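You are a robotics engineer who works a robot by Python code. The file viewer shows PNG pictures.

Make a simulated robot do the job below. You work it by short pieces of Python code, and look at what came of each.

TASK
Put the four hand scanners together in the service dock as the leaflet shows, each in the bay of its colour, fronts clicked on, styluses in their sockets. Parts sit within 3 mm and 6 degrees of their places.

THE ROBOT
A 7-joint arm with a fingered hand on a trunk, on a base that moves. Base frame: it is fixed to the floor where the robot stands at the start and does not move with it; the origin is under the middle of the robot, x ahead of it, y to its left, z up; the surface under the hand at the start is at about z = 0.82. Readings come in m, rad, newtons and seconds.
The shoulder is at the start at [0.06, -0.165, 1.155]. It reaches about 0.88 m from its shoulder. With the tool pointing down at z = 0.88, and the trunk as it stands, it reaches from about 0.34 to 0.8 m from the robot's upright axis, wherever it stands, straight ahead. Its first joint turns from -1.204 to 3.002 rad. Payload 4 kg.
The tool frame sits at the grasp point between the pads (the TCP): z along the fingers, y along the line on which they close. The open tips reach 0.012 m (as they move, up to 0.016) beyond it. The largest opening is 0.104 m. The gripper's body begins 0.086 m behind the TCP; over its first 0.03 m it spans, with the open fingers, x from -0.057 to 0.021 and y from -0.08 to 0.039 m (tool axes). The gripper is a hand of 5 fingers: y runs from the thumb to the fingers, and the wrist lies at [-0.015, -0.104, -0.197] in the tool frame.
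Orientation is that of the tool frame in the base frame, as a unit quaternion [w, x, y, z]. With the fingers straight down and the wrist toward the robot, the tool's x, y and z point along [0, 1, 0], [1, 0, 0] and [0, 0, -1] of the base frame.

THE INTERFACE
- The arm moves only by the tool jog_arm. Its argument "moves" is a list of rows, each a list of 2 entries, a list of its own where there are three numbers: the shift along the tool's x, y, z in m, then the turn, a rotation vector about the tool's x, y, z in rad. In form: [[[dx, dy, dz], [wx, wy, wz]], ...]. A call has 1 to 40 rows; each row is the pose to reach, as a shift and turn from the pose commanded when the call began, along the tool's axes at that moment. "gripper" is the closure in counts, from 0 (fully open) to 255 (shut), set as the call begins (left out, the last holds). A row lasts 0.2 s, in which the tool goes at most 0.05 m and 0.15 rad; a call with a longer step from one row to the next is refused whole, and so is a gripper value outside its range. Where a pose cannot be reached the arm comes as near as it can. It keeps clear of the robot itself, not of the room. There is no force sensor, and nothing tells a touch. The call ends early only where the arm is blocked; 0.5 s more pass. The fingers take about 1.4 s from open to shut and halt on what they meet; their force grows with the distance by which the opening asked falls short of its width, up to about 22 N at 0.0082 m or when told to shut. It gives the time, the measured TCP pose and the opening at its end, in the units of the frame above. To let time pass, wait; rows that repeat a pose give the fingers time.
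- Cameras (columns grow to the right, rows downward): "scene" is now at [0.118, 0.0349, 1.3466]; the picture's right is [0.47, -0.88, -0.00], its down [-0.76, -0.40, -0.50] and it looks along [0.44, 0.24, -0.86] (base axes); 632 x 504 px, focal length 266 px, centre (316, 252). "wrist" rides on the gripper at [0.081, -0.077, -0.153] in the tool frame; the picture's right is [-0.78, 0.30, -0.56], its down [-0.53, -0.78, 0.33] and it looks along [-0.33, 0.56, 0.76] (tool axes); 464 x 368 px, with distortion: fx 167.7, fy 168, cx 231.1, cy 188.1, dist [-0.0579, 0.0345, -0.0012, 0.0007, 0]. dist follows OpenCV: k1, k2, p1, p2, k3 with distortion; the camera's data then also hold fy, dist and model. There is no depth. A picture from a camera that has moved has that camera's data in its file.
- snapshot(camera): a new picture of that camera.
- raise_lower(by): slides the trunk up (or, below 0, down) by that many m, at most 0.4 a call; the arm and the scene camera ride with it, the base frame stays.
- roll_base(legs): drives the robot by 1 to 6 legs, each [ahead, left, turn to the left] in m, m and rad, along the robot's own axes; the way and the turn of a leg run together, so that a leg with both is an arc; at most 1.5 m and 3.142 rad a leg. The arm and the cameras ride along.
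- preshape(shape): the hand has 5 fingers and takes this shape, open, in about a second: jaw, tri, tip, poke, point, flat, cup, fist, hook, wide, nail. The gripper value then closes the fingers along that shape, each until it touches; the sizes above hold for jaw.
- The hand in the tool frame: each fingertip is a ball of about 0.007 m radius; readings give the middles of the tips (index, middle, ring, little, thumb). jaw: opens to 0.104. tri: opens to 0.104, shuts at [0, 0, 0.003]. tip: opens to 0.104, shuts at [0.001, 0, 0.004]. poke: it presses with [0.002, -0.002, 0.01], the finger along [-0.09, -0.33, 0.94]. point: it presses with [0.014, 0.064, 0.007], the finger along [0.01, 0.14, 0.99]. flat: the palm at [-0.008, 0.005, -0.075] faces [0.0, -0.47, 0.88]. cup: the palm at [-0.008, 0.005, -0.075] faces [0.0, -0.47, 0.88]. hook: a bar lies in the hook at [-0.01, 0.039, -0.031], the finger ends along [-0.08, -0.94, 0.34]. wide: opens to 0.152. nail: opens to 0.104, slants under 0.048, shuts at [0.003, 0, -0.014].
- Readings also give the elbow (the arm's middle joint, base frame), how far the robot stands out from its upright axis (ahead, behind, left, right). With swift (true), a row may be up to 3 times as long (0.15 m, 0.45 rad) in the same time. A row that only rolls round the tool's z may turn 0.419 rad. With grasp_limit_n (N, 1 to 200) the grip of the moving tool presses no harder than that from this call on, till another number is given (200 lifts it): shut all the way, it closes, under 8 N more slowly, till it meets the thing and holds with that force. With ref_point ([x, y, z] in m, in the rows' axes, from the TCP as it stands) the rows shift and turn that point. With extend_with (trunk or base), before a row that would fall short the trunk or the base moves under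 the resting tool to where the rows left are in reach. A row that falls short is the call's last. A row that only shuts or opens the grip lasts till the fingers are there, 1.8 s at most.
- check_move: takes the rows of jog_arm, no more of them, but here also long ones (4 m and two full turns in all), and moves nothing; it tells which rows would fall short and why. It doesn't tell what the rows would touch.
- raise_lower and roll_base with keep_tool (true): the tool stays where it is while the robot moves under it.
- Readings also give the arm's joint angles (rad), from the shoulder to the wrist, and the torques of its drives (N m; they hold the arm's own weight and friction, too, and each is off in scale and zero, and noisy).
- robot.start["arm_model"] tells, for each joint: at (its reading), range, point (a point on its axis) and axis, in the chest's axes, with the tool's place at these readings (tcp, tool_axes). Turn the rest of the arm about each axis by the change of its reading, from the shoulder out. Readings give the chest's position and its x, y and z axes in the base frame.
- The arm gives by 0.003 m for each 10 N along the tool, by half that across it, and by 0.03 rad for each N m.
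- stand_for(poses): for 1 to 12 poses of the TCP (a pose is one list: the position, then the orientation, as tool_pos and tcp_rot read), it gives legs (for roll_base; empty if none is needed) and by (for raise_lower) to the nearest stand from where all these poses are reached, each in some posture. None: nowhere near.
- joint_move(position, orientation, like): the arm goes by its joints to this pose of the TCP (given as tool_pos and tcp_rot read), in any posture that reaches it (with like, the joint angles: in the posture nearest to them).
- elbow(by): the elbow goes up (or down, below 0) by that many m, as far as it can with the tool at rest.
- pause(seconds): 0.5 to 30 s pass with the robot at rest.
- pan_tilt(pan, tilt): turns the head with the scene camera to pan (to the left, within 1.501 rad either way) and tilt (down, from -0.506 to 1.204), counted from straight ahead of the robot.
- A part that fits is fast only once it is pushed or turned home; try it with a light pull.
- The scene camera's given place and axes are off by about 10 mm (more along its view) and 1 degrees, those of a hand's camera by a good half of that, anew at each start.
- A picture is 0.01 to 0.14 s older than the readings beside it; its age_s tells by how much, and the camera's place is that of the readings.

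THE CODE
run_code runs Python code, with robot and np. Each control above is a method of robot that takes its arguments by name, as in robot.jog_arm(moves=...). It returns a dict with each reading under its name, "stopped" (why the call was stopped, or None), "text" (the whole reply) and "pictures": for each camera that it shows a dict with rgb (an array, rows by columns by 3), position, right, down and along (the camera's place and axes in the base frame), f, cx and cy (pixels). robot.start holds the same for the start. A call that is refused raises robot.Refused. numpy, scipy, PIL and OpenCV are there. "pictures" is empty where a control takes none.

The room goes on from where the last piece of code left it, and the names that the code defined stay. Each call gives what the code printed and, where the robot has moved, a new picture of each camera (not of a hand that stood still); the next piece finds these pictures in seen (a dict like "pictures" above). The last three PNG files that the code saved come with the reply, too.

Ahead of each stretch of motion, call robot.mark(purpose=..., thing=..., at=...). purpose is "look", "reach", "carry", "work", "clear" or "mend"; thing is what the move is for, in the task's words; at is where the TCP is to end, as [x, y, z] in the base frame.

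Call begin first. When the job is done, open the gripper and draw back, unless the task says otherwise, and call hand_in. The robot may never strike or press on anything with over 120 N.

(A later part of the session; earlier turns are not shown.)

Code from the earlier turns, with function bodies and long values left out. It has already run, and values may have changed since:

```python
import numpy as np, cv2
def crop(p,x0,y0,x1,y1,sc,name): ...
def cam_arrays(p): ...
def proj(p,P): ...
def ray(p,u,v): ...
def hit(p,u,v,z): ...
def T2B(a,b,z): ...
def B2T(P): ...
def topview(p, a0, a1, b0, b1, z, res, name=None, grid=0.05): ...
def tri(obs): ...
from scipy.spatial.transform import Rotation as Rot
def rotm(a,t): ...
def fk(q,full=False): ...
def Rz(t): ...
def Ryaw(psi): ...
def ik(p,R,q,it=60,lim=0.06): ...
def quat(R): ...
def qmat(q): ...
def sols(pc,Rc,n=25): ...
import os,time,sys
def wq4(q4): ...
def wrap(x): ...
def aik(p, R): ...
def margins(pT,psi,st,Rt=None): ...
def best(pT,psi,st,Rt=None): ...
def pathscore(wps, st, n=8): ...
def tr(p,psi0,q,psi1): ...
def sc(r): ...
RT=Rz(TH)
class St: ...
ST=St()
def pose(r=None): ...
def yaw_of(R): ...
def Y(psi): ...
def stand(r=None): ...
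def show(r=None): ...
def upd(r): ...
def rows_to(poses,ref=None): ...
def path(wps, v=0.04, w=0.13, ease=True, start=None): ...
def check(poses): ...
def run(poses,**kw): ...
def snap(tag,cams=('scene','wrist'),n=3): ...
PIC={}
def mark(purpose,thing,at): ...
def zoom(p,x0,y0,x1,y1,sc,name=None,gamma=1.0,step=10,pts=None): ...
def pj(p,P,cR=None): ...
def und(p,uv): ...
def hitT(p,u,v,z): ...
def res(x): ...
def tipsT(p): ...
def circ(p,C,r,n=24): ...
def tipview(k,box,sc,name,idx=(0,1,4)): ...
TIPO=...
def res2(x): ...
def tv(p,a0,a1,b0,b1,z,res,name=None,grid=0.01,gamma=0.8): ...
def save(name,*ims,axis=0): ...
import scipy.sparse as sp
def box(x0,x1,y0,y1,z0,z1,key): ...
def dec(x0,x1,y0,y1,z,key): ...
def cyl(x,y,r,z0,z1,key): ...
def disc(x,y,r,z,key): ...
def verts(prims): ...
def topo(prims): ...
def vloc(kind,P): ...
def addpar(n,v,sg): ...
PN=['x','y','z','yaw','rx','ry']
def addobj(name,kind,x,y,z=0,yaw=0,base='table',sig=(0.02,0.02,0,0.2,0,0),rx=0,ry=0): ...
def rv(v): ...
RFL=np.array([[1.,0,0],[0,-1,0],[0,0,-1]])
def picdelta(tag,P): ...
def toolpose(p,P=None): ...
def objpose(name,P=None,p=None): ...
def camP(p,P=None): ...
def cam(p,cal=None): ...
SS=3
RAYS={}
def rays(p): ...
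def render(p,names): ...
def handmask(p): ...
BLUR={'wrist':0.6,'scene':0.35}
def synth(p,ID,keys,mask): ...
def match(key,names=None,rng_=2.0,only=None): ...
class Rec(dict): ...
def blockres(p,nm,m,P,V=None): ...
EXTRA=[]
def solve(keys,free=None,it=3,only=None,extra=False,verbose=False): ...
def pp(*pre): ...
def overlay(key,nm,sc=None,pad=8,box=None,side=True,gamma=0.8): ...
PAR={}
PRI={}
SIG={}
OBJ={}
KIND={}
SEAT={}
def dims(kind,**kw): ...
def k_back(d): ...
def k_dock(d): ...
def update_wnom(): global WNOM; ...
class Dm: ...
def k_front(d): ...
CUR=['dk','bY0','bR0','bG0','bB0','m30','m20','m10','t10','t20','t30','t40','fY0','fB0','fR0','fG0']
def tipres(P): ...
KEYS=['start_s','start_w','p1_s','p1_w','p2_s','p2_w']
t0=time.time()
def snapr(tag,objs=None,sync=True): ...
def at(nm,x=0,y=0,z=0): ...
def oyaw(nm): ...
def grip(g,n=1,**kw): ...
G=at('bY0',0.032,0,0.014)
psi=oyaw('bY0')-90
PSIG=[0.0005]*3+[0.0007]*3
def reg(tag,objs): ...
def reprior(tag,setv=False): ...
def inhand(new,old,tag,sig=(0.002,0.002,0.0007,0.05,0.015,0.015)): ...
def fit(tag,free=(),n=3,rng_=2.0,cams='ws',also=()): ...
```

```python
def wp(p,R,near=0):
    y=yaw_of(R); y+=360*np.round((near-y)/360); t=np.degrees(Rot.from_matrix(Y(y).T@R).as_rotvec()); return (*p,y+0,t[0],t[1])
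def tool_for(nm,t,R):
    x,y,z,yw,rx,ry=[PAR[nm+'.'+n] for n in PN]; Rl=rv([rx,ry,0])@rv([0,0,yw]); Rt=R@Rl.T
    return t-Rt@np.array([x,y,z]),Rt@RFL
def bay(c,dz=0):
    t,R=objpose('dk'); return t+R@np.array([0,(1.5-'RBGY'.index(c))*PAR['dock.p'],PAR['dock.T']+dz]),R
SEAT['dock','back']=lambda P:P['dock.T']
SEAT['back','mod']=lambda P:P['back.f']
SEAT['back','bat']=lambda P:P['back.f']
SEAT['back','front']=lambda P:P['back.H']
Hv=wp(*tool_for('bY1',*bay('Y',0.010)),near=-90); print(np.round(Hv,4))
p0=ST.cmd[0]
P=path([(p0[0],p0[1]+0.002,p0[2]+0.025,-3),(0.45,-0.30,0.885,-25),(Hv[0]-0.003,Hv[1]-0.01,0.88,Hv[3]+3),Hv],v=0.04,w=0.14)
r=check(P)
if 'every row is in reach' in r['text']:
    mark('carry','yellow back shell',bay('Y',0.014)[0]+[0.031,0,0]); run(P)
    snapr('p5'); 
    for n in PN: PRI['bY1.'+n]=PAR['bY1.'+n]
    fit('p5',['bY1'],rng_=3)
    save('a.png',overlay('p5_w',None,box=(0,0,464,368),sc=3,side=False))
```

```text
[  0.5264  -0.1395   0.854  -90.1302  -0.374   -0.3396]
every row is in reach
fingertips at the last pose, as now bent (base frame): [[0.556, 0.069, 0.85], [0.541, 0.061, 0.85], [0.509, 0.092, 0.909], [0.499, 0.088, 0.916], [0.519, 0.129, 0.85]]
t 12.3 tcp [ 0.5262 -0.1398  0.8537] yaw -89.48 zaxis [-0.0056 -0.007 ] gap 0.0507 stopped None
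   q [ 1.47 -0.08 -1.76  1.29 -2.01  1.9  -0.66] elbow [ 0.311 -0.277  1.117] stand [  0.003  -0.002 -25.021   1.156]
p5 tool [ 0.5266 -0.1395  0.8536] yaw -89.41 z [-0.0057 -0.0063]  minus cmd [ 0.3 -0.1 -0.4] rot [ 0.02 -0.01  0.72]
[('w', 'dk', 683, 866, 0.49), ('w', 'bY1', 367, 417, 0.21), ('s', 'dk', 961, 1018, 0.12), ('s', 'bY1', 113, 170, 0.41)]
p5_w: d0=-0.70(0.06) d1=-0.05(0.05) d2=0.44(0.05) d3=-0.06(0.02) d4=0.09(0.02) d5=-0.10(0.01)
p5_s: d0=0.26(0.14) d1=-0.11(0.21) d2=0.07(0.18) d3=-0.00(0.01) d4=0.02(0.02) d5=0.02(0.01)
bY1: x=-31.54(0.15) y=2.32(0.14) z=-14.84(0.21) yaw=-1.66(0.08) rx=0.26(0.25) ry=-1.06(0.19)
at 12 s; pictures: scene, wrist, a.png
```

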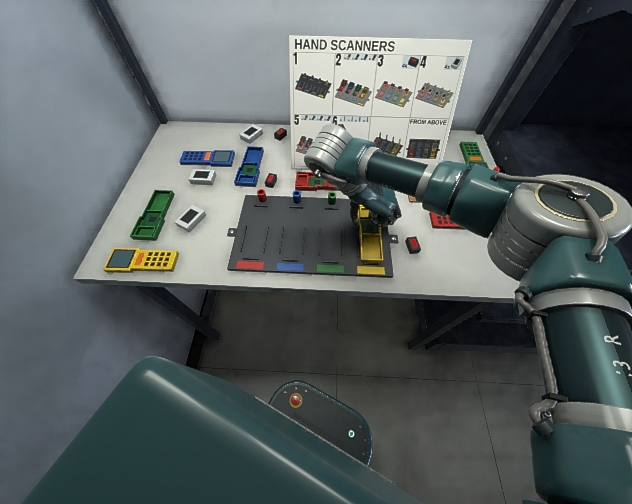

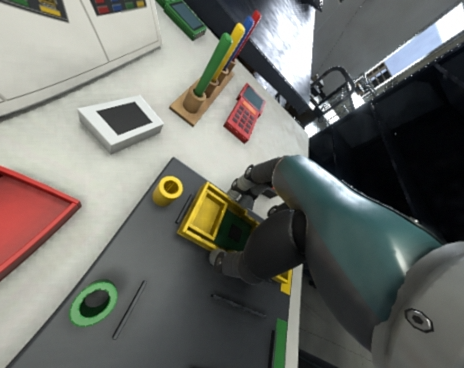

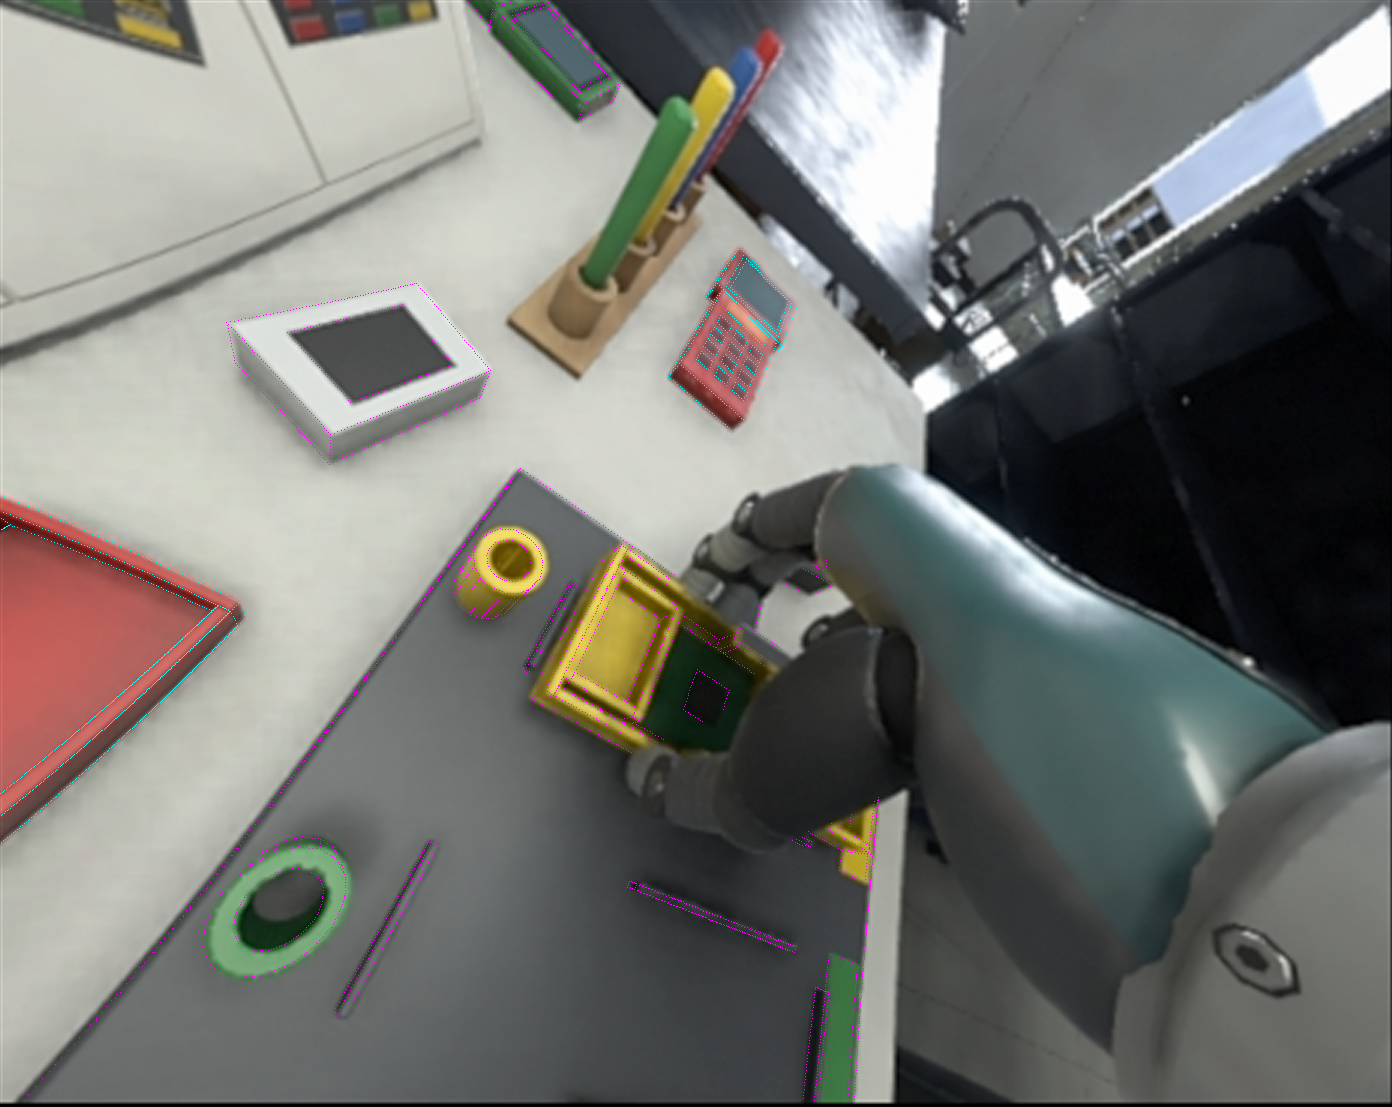

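```python
print(ST.r['fingertips'])
def clone(new,old,keys):
    OBJ[new]=dict(OBJ[old])
    for n in PN: PAR[new+'.'+n]=PAR[old+'.'+n]; PRI[new+'.'+n]=PAR[old+'.'+n]; SIG[new+'.'+n]=SIG[old+'.'+n]
    for k in keys: PIC[k]['objs']=[new if o==old else o for o in PIC[k]['objs']]
clone('bY1a','bY1',['p4_w','p4_s']); PAR['bY1a.yaw']=np.radians(-0.44); PAR['bY1a.ry']=-0.006; PAR['bY1a.z']=-0.0142
def k_dock(d):
    T=d.T; pr=[box(d.x0,d.x1,-d.W/2,d.W/2,d.z0,T-d.z1,'pl')]
    for i,c in enumerate('RBGY'):
        y=(1.5-i)*d.p; g=d.g/2; e=d.e/2; r=d.r
        pr+=[box(d.r0,d.r1,y+g,y+g+r,T,T+d.h,'r%d'%i),box(d.r0,d.r1,y-g-r,y-g,T,T+d.h,'q%d'%i),box(e,e+r,y-d.ew/2,y+d.ew/2,T,T+d.h,'e%d'%i),box(-e-r,-e,y-d.ew/2,y+d.ew/2,T,T+d.h,'f%d'%i),
             dec(d.l0,d.l1,y-d.lw/2,y+d.lw/2,T+0.0003,'lab'+c),cyl(d.sx,y,d.sr,T,T+d.sh,'s'+c),disc(d.sx,y,d.hr,T+d.sh+0.00005,'h'+c)]
    for sg in (1,-1):
        y0,y1=sorted((sg*d.W/2,sg*(d.W/2+d.tl))); pr+=[box(d.tx-d.tw/2,d.tx+d.tw/2,y0,y1,0,d.th,'tab%d'%sg)]
    return pr
KIND['dock']=k_dock; dims('dock',z0=(1.5,1),z1=(1,.5))
update_wnom()
for t in ('start','p1','p2','p3','p4','p5'): reprior(t)
KEYS=['start_s','start_w','p1_s','p1_w','p2_s','p2_w','p3_w','p5_w','p5_s']
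def gfit(keys,n=4,rematch=None):
    t0=time.time()
    for it in range(n):
        for k in (rematch or keys): match(k,rng_=2.0 if it<n-2 else 1.5)
        st_=solve(keys,it=2,extra=True); print(it,round(time.time()-t0),round(np.mean([x[4] for x in st_]),3),end='; ')
    print(); return st_
st_=gfit(KEYS,5)
print([x for x in st_ if x[0].startswith('p5')])
pp('wrist','scene','table','back','dock','mod','bat','front',*CUR,*KEYS)
save('a.png',overlay('p5_w',None,box=(140,150,330,350),sc=7,side=False))
save('b.png',overlay('p5_s',None,box=(335,185,410,285),sc=10,side=True))
```

```text
[[0.0089, 0.032, 0.0043], [-0.009, 0.0319, 0.0047], [-0.0261, -0.0054, -0.0649], [-0.0369, -0.0059, -0.0696], [0.0011, -0.0353, 0.0031]]
[ 0.0805 -0.0768 -0.1526] [0.0005 0.0009 0.0007] 6
0 12 0.118; 1 22 0.114; 2 32 0.115; 3 43 0.114; 4 54 0.113; 
[('p5_w', 'dk', 743, 875, 0.13), ('p5_w', 'bY1', 376, 401, 0.16), ('p5_w', 'bR0', 431, 442, 0.27), ('p5_w', 'm30', 5, 5, 0.2), ('p5_w', 't40', 235, 235, 0.11), ('p5_w', 'fR0', 284, 297, 0.38), ('p5_w', 'fG0', 150, 154, 0.18), ('p5_s', 'dk', 981, 1032, 0.12), ('p5_s', 'bY1', 142, 184, 0.22), ('p5_s', 'bR0', 55, 56, 0.07), ('p5_s', 'bG0', 327, 330, 0.08), ('p5_s', 'bB0', 264, 275, 0.07), ('p5_s', 'm30', 46, 46, 0.12), ('p5_s', 'm20', 38, 38, 0.14), ('p5_s', 'm10', 33, 33, 0.13), ('p5_s', 't10', 58, 59, 0.09), ('p5_s', 't20', 74, 74, 0.1), ('p5_s', 't30', 83, 83, 0.09), ('p5_s', 'fY0', 293, 297, 0.1), ('p5_s', 'fB0', 210, 215, 0.08), ('p5_s', 'fG0', 40, 40, 0.09)]
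wrist: c0=0.87(0.44) c1=-2.80(0.44) c2=8.56(0.53) c3=0.29(0.05) c4=0.50(0.04) c5=0.46(0.07)
scene: c0=4.70(0.79) c1=-10.85(0.56) c2=-3.83(0.80) c3=0.86(0.03) c4=0.71(0.05) c5=0.51(0.08)
table: z=823.42(0.54)
back: L=149.45(0.17) HL=59.37(0.13) w=2.59(0.03) H=14.43(0.07) W=47.49(0.08) HW=57.28(0.09) px=56.88(0.08) pl=23.72(0.08) pw=37.80(0.09) v=3.09(0.05) f=3.22(0.09) dx=-7.88(0.10) dh=12.47(0.15) ph=12.59(0.08) cw=41.73(0.18) cz=4.79(0.12) kx=16.12(0.21) k=16.53(0.24)
dock: T=8.02(0.09) x0=-103.60(0.11) x1=118.21(0.13) W=367.96(0.37) p=89.63(0.09) g=51.16(0.08) e=154.57(0.17) r=1.67(0.04) r0=-59.02(0.11) r1=14.51(0.21) h=4.61(0.06) ew=35.41(0.16) l0=-99.13(0.14) l1=-82.48(0.12) lw=59.61(0.19) sx=102.37(0.11) sr=10.06(0.03) sh=28.13(0.09) hr=6.60(0.04) tl=22.54(0.08) tx=0.77(0.09) tw=24.92(0.12) th=0.47(0.12) z0=0.06(0.11) z1=1.52(0.07)
mod: L=35.60(0.14) W=21.83(0.08) H=18.11(0.13) l=22.70(0.39) w=10.71(0.22)
bat: L=61.82(0.12) W=39.92(0.10) H=18.17(0.07) l=39.22(0.13) w=27.25(0.11)
front: L=149.75(0.20) HL=59.39(0.17) W=48.20(0.12) HW=58.10(0.16) H=11.19(0.07) sx=44.31(0.10) bl=49.51(0.18) bw=46.99(0.18) sl=44.79(0.19) sw=41.01(0.18) ox=2.62(0.17) ol=13.41(0.30) ow=32.24(0.40) kh=1.02(0.07) kx=-17.10(0.11) kp=13.91(0.05) kq=13.04(0.07) kl=8.41(0.10) kw=8.89(0.12)
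dk: x=496.21(0.53) y=-2.65(0.44) yaw=-0.55(0.09)
bY1: x=-31.50(0.42) y=1.81(0.41) z=-15.13(0.48) yaw=-1.38(0.12) rx=-0.12(0.25) ry=-1.93(0.19)
bR0: x=671.48(0.54) y=-24.11(0.48) yaw=89.52(0.10)
bG0: x=542.59(1.05) y=396.29(0.73) yaw=178.95(0.10)
bB0: x=727.09(0.80) y=184.03(0.63) yaw=177.60(0.10)
m30: x=472.74(0.40) y=-238.80(0.38) yaw=9.70(0.21)
m20: x=668.46(0.71) y=117.88(0.56) yaw=-12.96(0.42)
m10: x=870.32(0.84) y=113.34(0.74) yaw=-32.10(0.83)
t10: x=867.43(0.92) y=204.55(0.78) yaw=-33.34(0.42)
t20: x=673.49(0.95) y=307.14(0.69) yaw=88.03(0.30)
t30: x=529.94(0.91) y=299.87(0.65) yaw=-26.62(0.24)
t40: x=669.04(0.43) y=-186.77(0.44) yaw=71.38(0.15)
fY0: x=410.13(1.02) y=378.17(0.74) yaw=90.86(0.11)
fB0: x=755.49(0.99) y=316.07(0.75) yaw=-88.67(0.13)
fR0: x=554.10(0.45) y=-373.61(0.42) yaw=-90.47(0.12)
fG0: x=780.83(0.61) y=-464.64(0.63) yaw=179.40(0.15)
start_s: d0=0.10(0.23) d1=0.11(0.26) d2=-0.06(0.23) d3=-0.01(0.02) d4=-0.00(0.02) d5=-0.00(0.02)
start_w: d0=-1.21(0.43) d1=-0.90(0.38) d2=-1.04(0.38) d3=-0.01(0.03) d4=0.04(0.03) d5=0.01(0.02)
p1_s: d0=-0.02(0.24) d1=0.11(0.27) d2=-0.01(0.24) d3=-0.01(0.02) d4=0.00(0.02) d5=-0.01(0.02)
p1_w: d0=0.64(0.29) d1=0.58(0.28) d2=0.12(0.24) d3=0.07(0.03) d4=0.01(0.03) d5=-0.00(0.02)
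p2_s: d0=-0.15(0.23) d1=-0.15(0.26) d2=0.06(0.24) d3=0.01(0.02) d4=-0.01(0.02) d5=0.00(0.02)
p2_w: d0=-0.71(0.34) d1=0.87(0.31) d2=-0.30(0.26) d3=-0.05(0.03) d4=-0.04(0.03) d5=0.06(0.02)
p3_w: d0=0.75(0.33) d1=-0.09(0.30) d2=0.84(0.26) d3=-0.05(0.03) d4=0.01(0.02) d5=0.02(0.02)
p5_w: d0=-0.57(0.43) d1=0.10(0.43) d2=0.04(0.26) d3=-0.03(0.03) d4=-0.06(0.03) d5=-0.09(0.02)
p5_s: d0=0.13(0.25) d1=-0.12(0.28) d2=0.02(0.26) d3=0.00(0.02) d4=0.01(0.02) d5=0.01(0.02)
at 12 s; pictures: a.png, b.png
```

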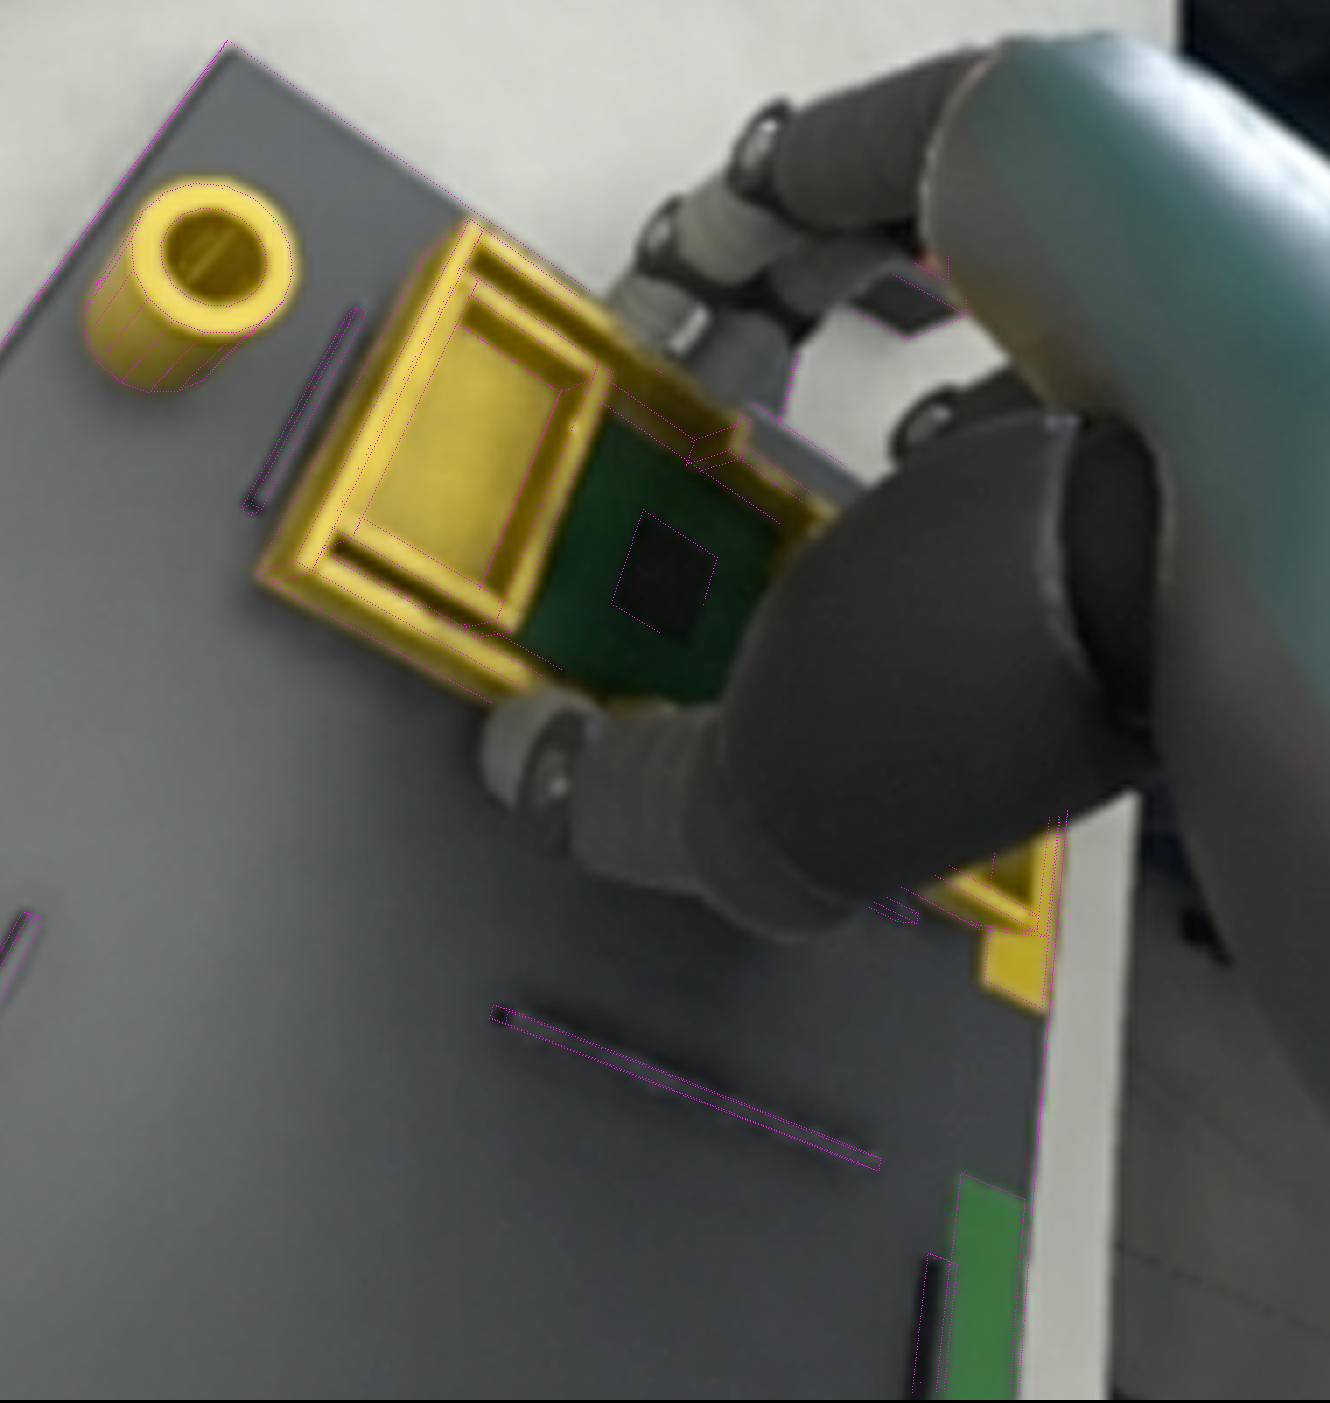

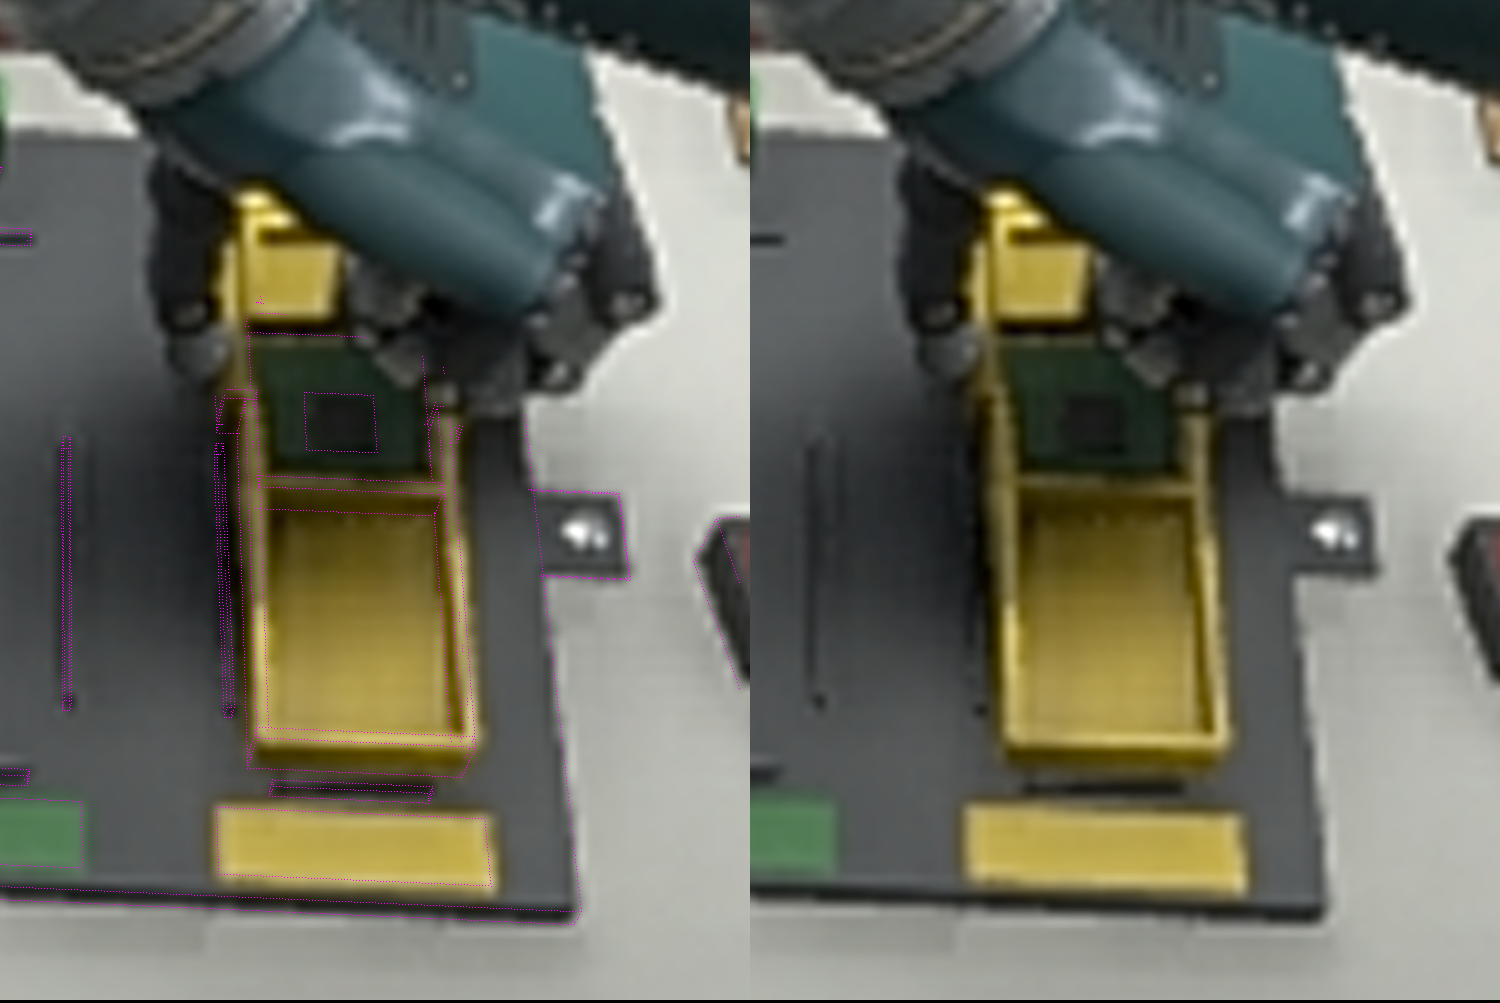

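```python
GAM={'wrist':1.0,'scene':1.0}; SHARP={'wrist':0.0,'scene':0.0}
def synth(p,ID,keys,mask):
    H,W=p['rgb'].shape[:2]; ga=GAM[p['cam']]; img=255*(p['rgb'].astype(np.float32)/255)**ga
    near=cv2.dilate((cv2.resize((ID>0).astype(np.float32),(W,H),interpolation=cv2.INTER_AREA)>0).astype(np.uint8),np.ones((7,7),np.uint8))>0
    pix=(np.arange(H*SS)[:,None]//SS)*W+np.arange(W*SS)[None]//SS
    C=sp.csr_matrix((np.full(ID.size,1/SS**2,np.float32),(pix.ravel(),ID.ravel())),shape=(H*W,len(keys)))
    sg=BLUR[p['cam']]; k=np.exp(-np.arange(-2,3)**2/(2*sg*sg)); k/=k.sum()
    if (p['cam'],sg) not in RAYS:
        def B1(n): return sp.diags([np.full(n-abs(i),k[i+2]) for i in range(-2,3)],list(range(-2,3)))
        RAYS[p['cam'],sg]=sp.kron(B1(H),B1(W)).tocsr().astype(np.float32)
    C=RAYS[p['cam'],sg]@C
    use=(near&(mask==0)).ravel(); A=C[use]; b=img.reshape(-1,3)[use]
    mx=A.max(1).toarray().ravel(); w=np.where(mx>0.995,0.4,1.0)
    A2=A.multiply(A); mean=(A2.T@b+1e-3*100)/(np.asarray(A2.sum(0)).T+1e-3); w0=w.copy()
    g2=lambda x: 255*(np.maximum(x,0.3)/255)**(1/ga)
    for it in range(4):
        Aw=A.multiply(w[:,None]).tocsr(); col=np.linalg.solve((Aw.T@A).toarray()+0.1*np.eye(len(keys)),Aw.T@b+0.1*mean); col=np.maximum(col,0.3)
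        e=np.linalg.norm(g2(A@col)-g2(b),axis=1); w=w0/(1+(e/25)**2)
    syn=g2(C@col).reshape(H,W,3).astype(np.float32)
    if SHARP[p['cam']]: syn=syn+SHARP[p['cam']]*(syn-cv2.GaussianBlur(syn,(0,0),1.0))
    d=syn-p['rgb']; d=d-cv2.GaussianBlur(d,(0,0),2.0); p['perr']=float(np.mean(np.minimum(np.linalg.norm(d.reshape(-1,3)[use],axis=1),40)))
    return syn,g2(col)
for key in ('p5_w','p2_w','start_s'):
    p=PIC[key]; ID,iz,keys,geo=render(p,p['objs']); mask=handmask(p); c=p['cam']; out=[]
    for ga in (1.0,1.6,2.2):
        for bl in ((0.45,0.6,0.75) if c=='wrist' else (0.2,0.35,0.5)):
            for sh in (0,0.3,0.6):
                GAM[c]=ga; BLUR[c]=bl; SHARP[c]=sh; synth(p,ID,keys,mask); out.append((round(p['perr'],2),ga,bl,sh))
    print(key,sorted(out)[:8],[o for o in out if o[1]==2.2][:9])
```

```text
p5_w [(5.45, 1.0, 0.6, 0), (5.57, 1.0, 0.75, 0), (5.65, 1.6, 0.6, 0), (5.68, 1.0, 0.45, 0), (5.68, 1.0, 0.75, 0.3), (5.76, 1.0, 0.6, 0.3), (5.79, 1.6, 0.45, 0), (5.84, 1.6, 0.75, 0)] [(6.01, 2.2, 0.45, 0), (6.52, 2.2, 0.45, 0.3), (7.14, 2.2, 0.45, 0.6), (6.28, 2.2, 0.6, 0), (6.55, 2.2, 0.6, 0.3), (6.94, 2.2, 0.6, 0.6), (6.5, 2.2, 0.75, 0), (6.65, 2.2, 0.75, 0.3), (6.9, 2.2, 0.75, 0.6)]
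p2_w [(7.34, 1.0, 0.75, 0), (7.36, 1.0, 0.6, 0), (7.58, 1.6, 0.6, 0), (7.64, 1.0, 0.75, 0.3), (7.71, 1.6, 0.75, 0), (7.75, 1.0, 0.45, 0), (7.83, 1.6, 0.45, 0), (7.9, 1.0, 0.6, 0.3)] [(8.24, 2.2, 0.45, 0), (9.01, 2.2, 0.45, 0.3), (9.89, 2.2, 0.45, 0.6), (8.09, 2.2, 0.6, 0), (8.57, 2.2, 0.6, 0.3), (9.21, 2.2, 0.6, 0.6), (8.2, 2.2, 0.75, 0), (8.47, 2.2, 0.75, 0.3), (8.89, 2.2, 0.75, 0.6)]
start_s [(10.22, 1.0, 0.35, 0), (10.3, 1.6, 0.35, 0), (10.38, 1.0, 0.2, 0), (10.38, 1.0, 0.5, 0), (10.53, 1.6, 0.2, 0), (10.56, 1.6, 0.5, 0), (10.64, 1.6, 0.5, 0.3), (10.68, 1.0, 0.5, 0.3)] [(11.1, 2.2, 0.2, 0), (11.91, 2.2, 0.2, 0.3), (13.25, 2.2, 0.2, 0.6), (10.68, 2.2, 0.35, 0), (11.33, 2.2, 0.35, 0.3), (12.59, 2.2, 0.35, 0.6), (11.41, 2.2, 0.5, 0), (11.31, 2.2, 0.5, 0.3), (11.87, 2.2, 0.5, 0.6)]
at 12 s; pictures: none, as the robot has not moved
```

```python
GAM={'wrist':1.0,'scene':1.0}; SHARP={'wrist':0.0,'scene':0.0}; BLUR={'wrist':0.65,'scene':0.38}
def rel(nm,tgt,tag):
    t,R=objpose(nm,PAR,PIC[tag+'_w']); t0,R0_=tgt; d=R0_.T@(t-t0)*1000; e=np.degrees(Rot.from_matrix(R0_.T@R).as_rotvec())
    print('  %s vs place: d(mm)'%nm,d.round(2),'rot xyz(deg)',e.round(2)); return d,e
SIG['bY1.rx']=SIG['bY1.ry']=0.04; SIG['bY1.z']=0.002
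for i in range(2):
    fit('p5',['bY1'],n=3); rel('bY1',bay('Y'),'p5')
save('b.png',overlay('p5_s',None,box=(335,185,410,285),sc=10,side='syn'))
save('a.png',overlay('p5_w',None,box=(160,160,310,310),sc=5,side='syn'))
```

```text
[('w', 'dk', 745, 874, 0.13), ('w', 'bY1', 366, 400, 0.14), ('s', 'dk', 980, 1042, 0.12), ('s', 'bY1', 148, 185, 0.23)]
p5_w: d0=-0.61(0.06) d1=0.09(0.05) d2=0.07(0.05) d3=-0.02(0.01) d4=-0.08(0.02) d5=-0.09(0.01)
p5_s: d0=0.05(0.14) d1=-0.22(0.20) d2=0.04(0.17) d3=0.01(0.01) d4=0.01(0.02) d5=0.01(0.01)
bY1: x=-31.27(0.14) y=1.70(0.12) z=-15.47(0.17) yaw=-1.24(0.07) rx=-0.21(0.25) ry=-2.37(0.18)
  bY1 vs place: d(mm) [ 0.09 -1.1   6.9 ] rot xyz(deg) [-0.54 -2.13 -0.18]
[('w', 'dk', 745, 873, 0.13), ('w', 'bY1', 362, 401, 0.14), ('s', 'dk', 984, 1044, 0.12), ('s', 'bY1', 147, 183, 0.23)]
p5_w: d0=-0.61(0.06) d1=0.09(0.05) d2=0.07(0.05) d3=-0.02(0.01) d4=-0.08(0.02) d5=-0.09(0.01)
p5_s: d0=0.05(0.14) d1=-0.22(0.20) d2=0.05(0.17) d3=0.01(0.01) d4=0.01(0.02) d5=0.01(0.01)
bY1: x=-31.25(0.14) y=1.68(0.12) z=-15.52(0.17) yaw=-1.23(0.07) rx=-0.24(0.25) ry=-2.41(0.17)
  bY1 vs place: d(mm) [ 0.11 -1.12  6.86] rot xyz(deg) [-0.57 -2.17 -0.16]
at 12 s; pictures: b.png, a.png
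```

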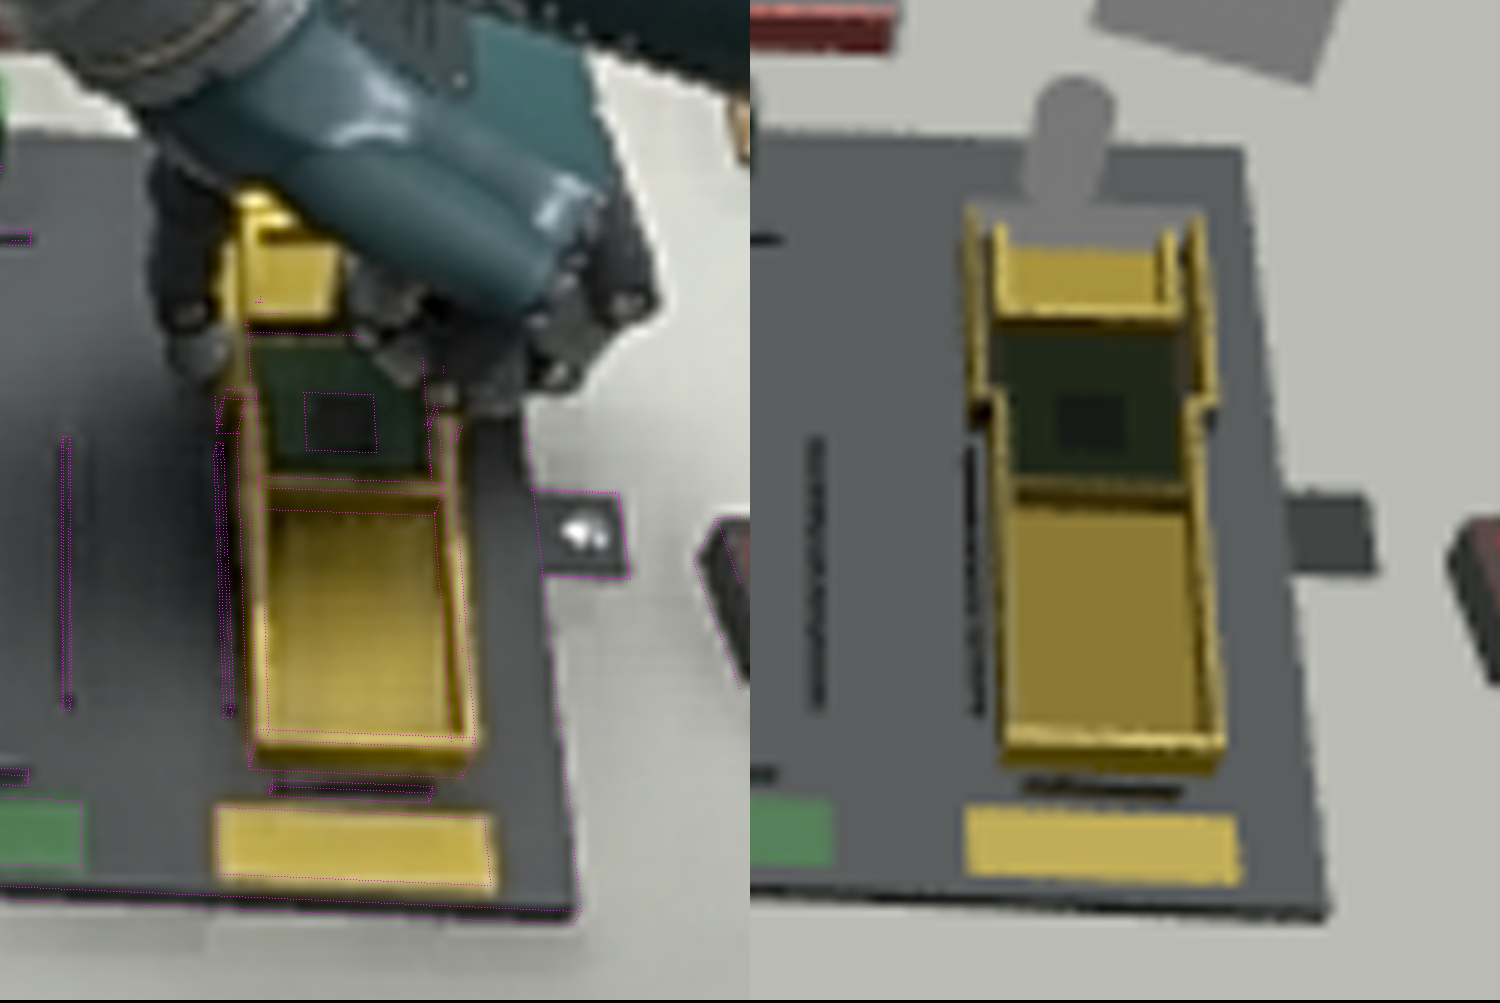

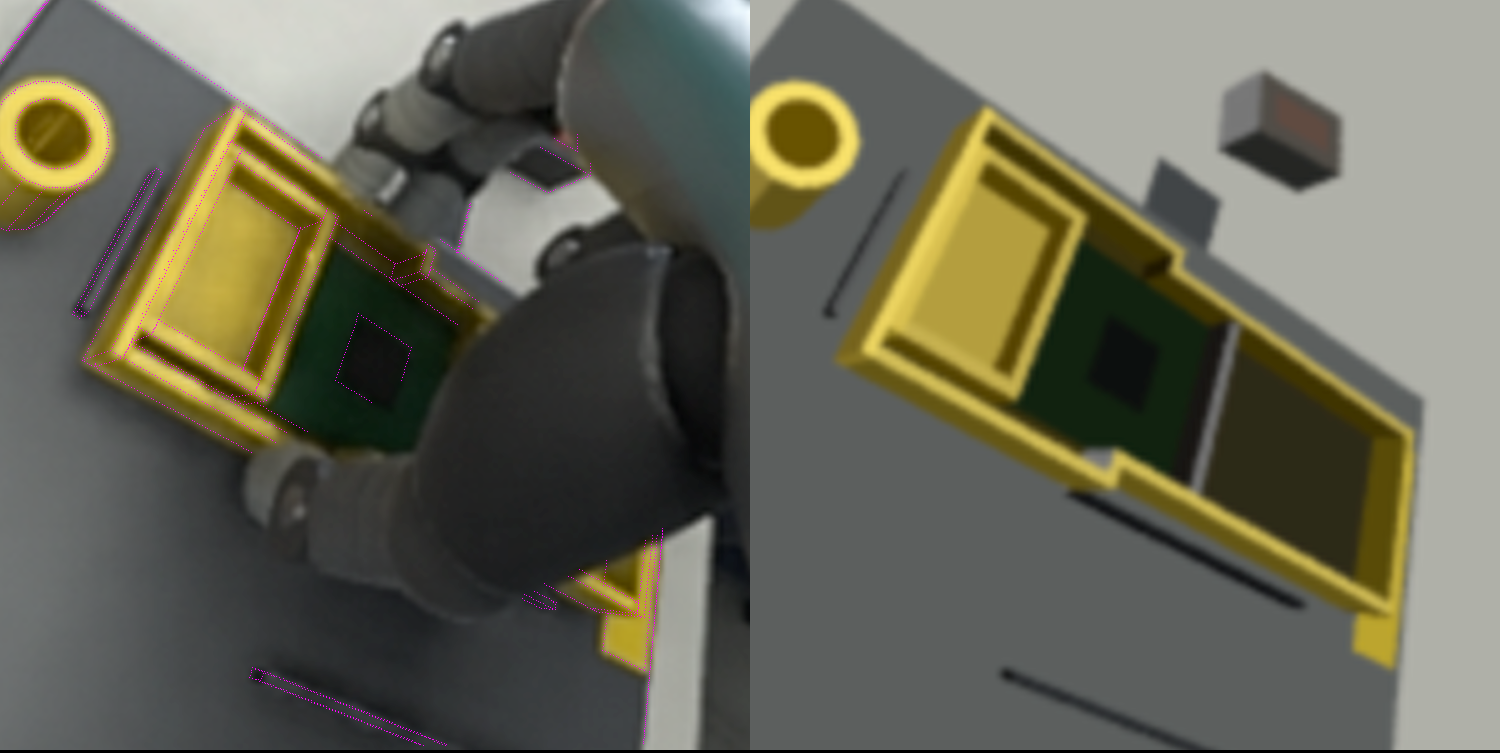

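```python
def seatpose(c,dz=0):
    t,R=bay(c,dz); return t+R@np.array([0.0004,0,0]),R
def place(nm,tgt,tag,hs,**kw):
    ST.cmd=toolpose(PIC[tag+'_w']); t,R=tgt
    return run([tool_for(nm,t+[0,0,h],R) for h in hs],**kw)
place('bY1',seatpose('Y'),'p5',[0.0065,0.003,-0.0005])
snapr('p6',sync=False); clone('bY1b','bY1',['p6_w','p6_s']); CUR[CUR.index('bY1')]='bY1b'
fit('p6',['bY1b']); rel('bY1b',seatpose('Y'),'p6'); print(ST.r['joint torques'])
save('b.png',overlay('p6_s',None,box=(335,185,410,285),sc=10,side=True))
```

```text
t 13.2 tcp [ 0.5256 -0.1394  0.8461] yaw -89.59 zaxis [-0.0404  0.0027] gap 0.0507 stopped None
   q [ 1.46 -0.09 -1.76  1.24 -2.    1.89 -0.7 ] elbow [ 0.309 -0.267  1.115] stand [  0.003  -0.002 -25.021   1.156]
p6 tool [ 0.5268 -0.1403  0.8465] yaw -89.43 z [-0.0401  0.0004]  minus cmd [-0.4 -1.8  1.4] rot [-0.2  -0.11 -0.1 ]
[('w', 'dk', 809, 944, 0.12), ('w', 'bY1b', 366, 399, 0.14), ('s', 'dk', 977, 1041, 0.11), ('s', 'bY1b', 162, 184, 0.16)]
p6_w: d0=-0.50(0.05) d1=0.96(0.05) d2=-0.38(0.05) d3=0.06(0.02) d4=-0.00(0.02) d5=-0.06(0.01)
p6_s: d0=0.30(0.14) d1=-0.21(0.19) d2=-0.09(0.17) d3=0.01(0.01) d4=0.02(0.02) d5=0.00(0.01)
bY1b: x=-31.37(0.13) y=2.18(0.12) z=-15.31(0.16) yaw=-1.42(0.07) rx=-0.50(0.25) ry=-2.25(0.17)
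  bY1b vs place: d(mm) [ 0.32 -1.24  1.01] rot xyz(deg) [-0.4   0.04 -0.35]
[17.09, -1.59, 5.03, 0.02, -0.42, 0.47, 0.03]
at 13 s; pictures: scene, wrist, b.png
```

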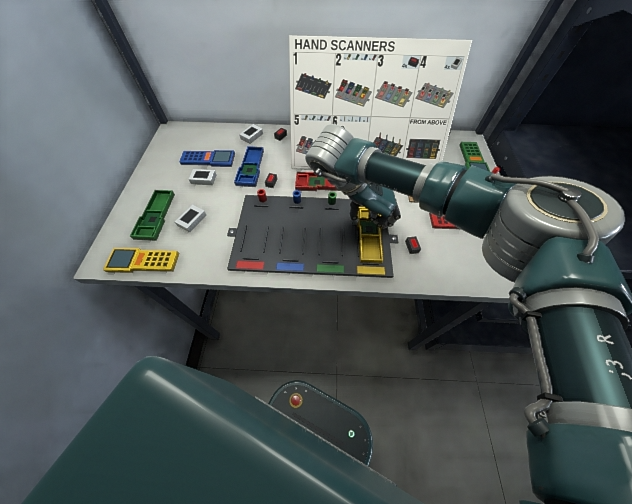

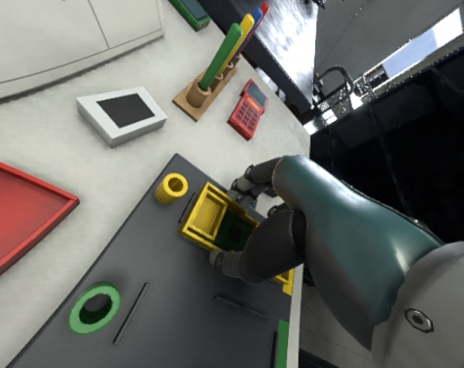

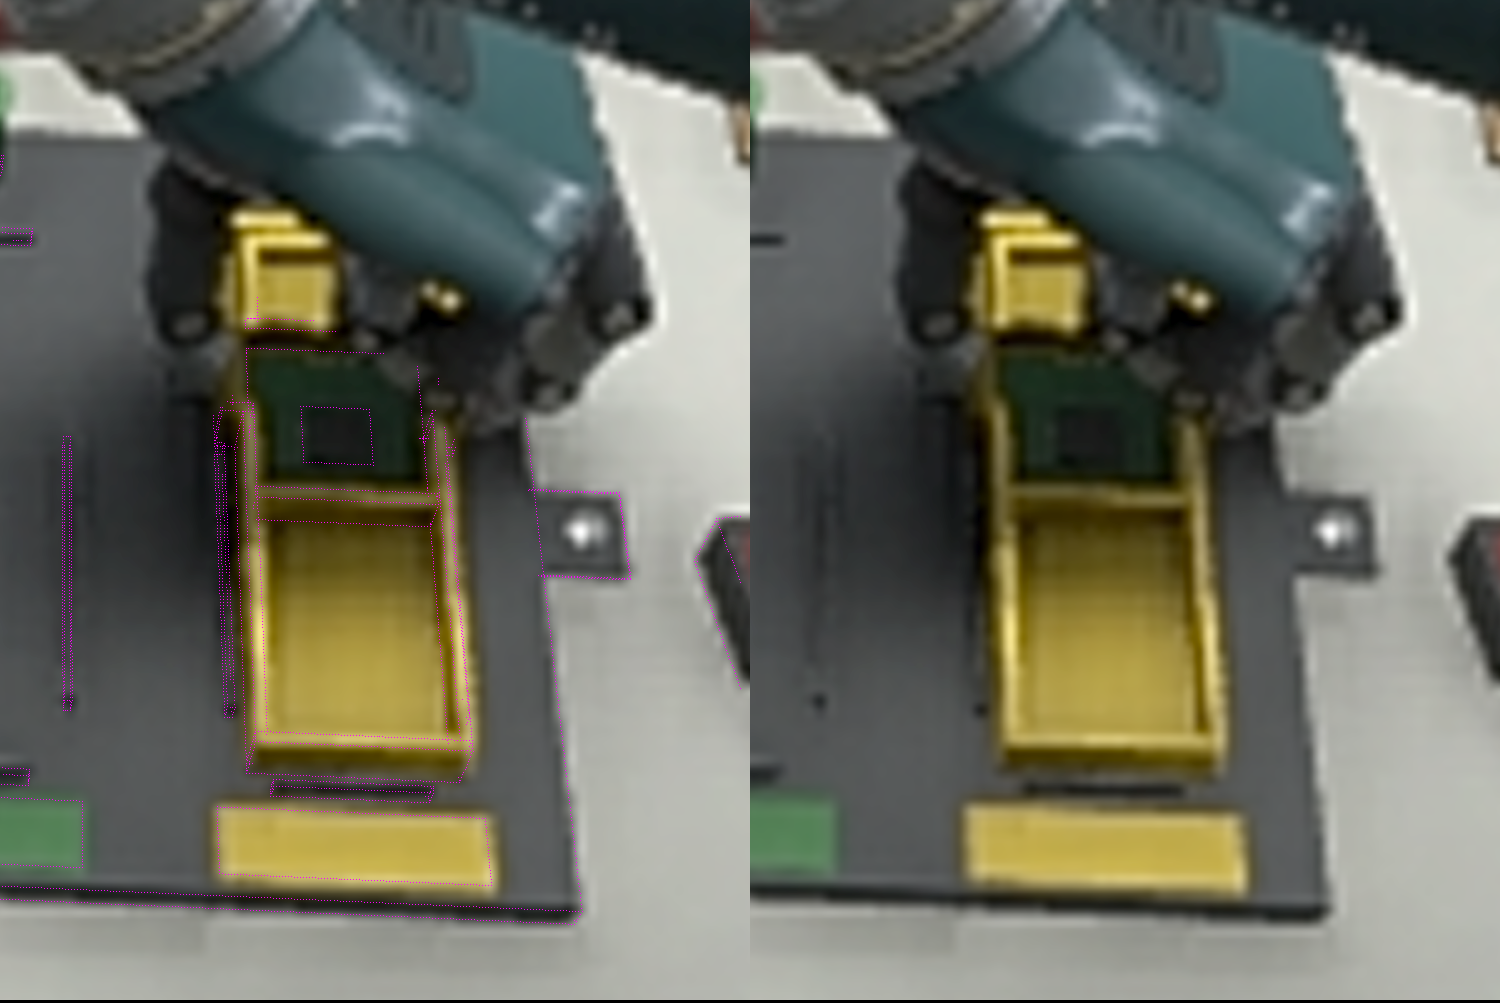

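```python
print('m4',hitT(PIC['p2_w'],271.5,79,0.8415))
place('bY1b',seatpose('Y'),'p6',[-0.0005])
G=at('bR0',0.032,0,0.0135); psi=oyaw('bR0')-90; print(G,psi)
mark('clear','yellow back shell',(0.527,-0.139,0.89))
grip(78)
p0=ST.cmd[0]
P=path([(p0[0],p0[1],p0[2]+0.03,-89.5),(0.57,-0.09,0.905,-60),(G[0]-0.003,G[1],0.895,psi)],v=0.04,w=0.14)
r=check(P)
if 'every row is in reach' in r['text']:
    mark('reach','red back shell',G); run(P)
    def placed(new,old,base,x=0,y=0,yaw=0,z=0,sig=(0.003,0.003,0,0.05,0,0)):
        addobj(new,OBJ[old]['kind'],x,y,z,yaw,base,sig); CUR[CUR.index(old)]=new
    placed('bY','bY1b','dk',0.0004,-1.5*PAR['dock.p'])
    snapr('p7'); fit('p7',['bY','bR0'])
    save('a.png',overlay('p7_w',None,box=(0,0,464,368),sc=3,side=False))
    save('b.png',overlay('p7_s','bY',side=True))
```

```text
m4 [ 0.9022 -0.3977  0.8415]
t 13.9 tcp [ 0.5258 -0.1392  0.846 ] yaw -89.13 zaxis [-0.0415  0.0068] gap 0.0508 stopped None
   q [ 1.46 -0.09 -1.76  1.24 -2.    1.89 -0.7 ] elbow [ 0.307 -0.269  1.113] stand [  0.002  -0.002 -25.033   1.156]
[0.6717 0.0079 0.8369] -0.48006645203862774
t 15.4 tcp [ 0.525  -0.1389  0.8447] yaw -89.13 zaxis [-0.043   0.0092] gap 0.0737 stopped None
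   q [ 1.45 -0.09 -1.76  1.24 -2.    1.88 -0.71] elbow [ 0.311 -0.269  1.111] stand [  0.003  -0.002 -25.021   1.156]
   tips [[0.0088, 0.043, 0.0045], [-0.0092, 0.043, 0.0042], [-0.025, -0.0062, -0.0561], [-0.0368, -0.0068, -0.0635], [-0.0004, -0.0446, 0.0018]]
every row is in reach
fingertips at the last pose, as now bent (base frame): [[0.637, 0.317, 0.888], [0.644, 0.3, 0.888], [0.605, 0.265, 0.95], [0.61, 0.254, 0.956], [0.56, 0.272, 0.89]]
t 18.8 tcp [0.6672 0.0089 0.8918] yaw -0.68 zaxis [0. 0.] gap 0.0726 stopped None
   q [ 1.45 -0.26 -1.61  0.96 -2.18  1.07 -2.2 ] elbow [ 0.319 -0.214  1.112] stand [  0.003  -0.001 -25.021   1.157]
p7 tool [0.6672 0.0092 0.8921] yaw -0.48 z [-0.0036 -0.0004]  minus cmd [-1.5  1.3 -2.9] rot [-0.03  0.21  0.  ]
[('w', 'dk', 736, 808, 0.15), ('w', 'bY', 108, 158, 0.51), ('w', 'bR0', 440, 441, 0.09), ('s', 'dk', 988, 1045, 0.11), ('s', 'bY', 334, 357, 0.11), ('s', 'bR0', 196, 212, 0.12)]
p7_w: d0=0.84(0.07) d1=-1.77(0.07) d2=-0.03(0.05) d3=0.05(0.02) d4=-0.05(0.02) d5=0.09(0.01)
p7_s: d0=0.21(0.15) d1=0.05(0.21) d2=0.16(0.18) d3=-0.01(0.01) d4=0.01(0.02) d5=0.01(0.01)
bY: x=2.08(0.09) y=-135.63(0.09) yaw=0.02(0.09)
bR0: x=671.45(0.08) y=-24.16(0.06) yaw=89.49(0.09)
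at 19 s; pictures: scene, wrist, a.png, b.png
```

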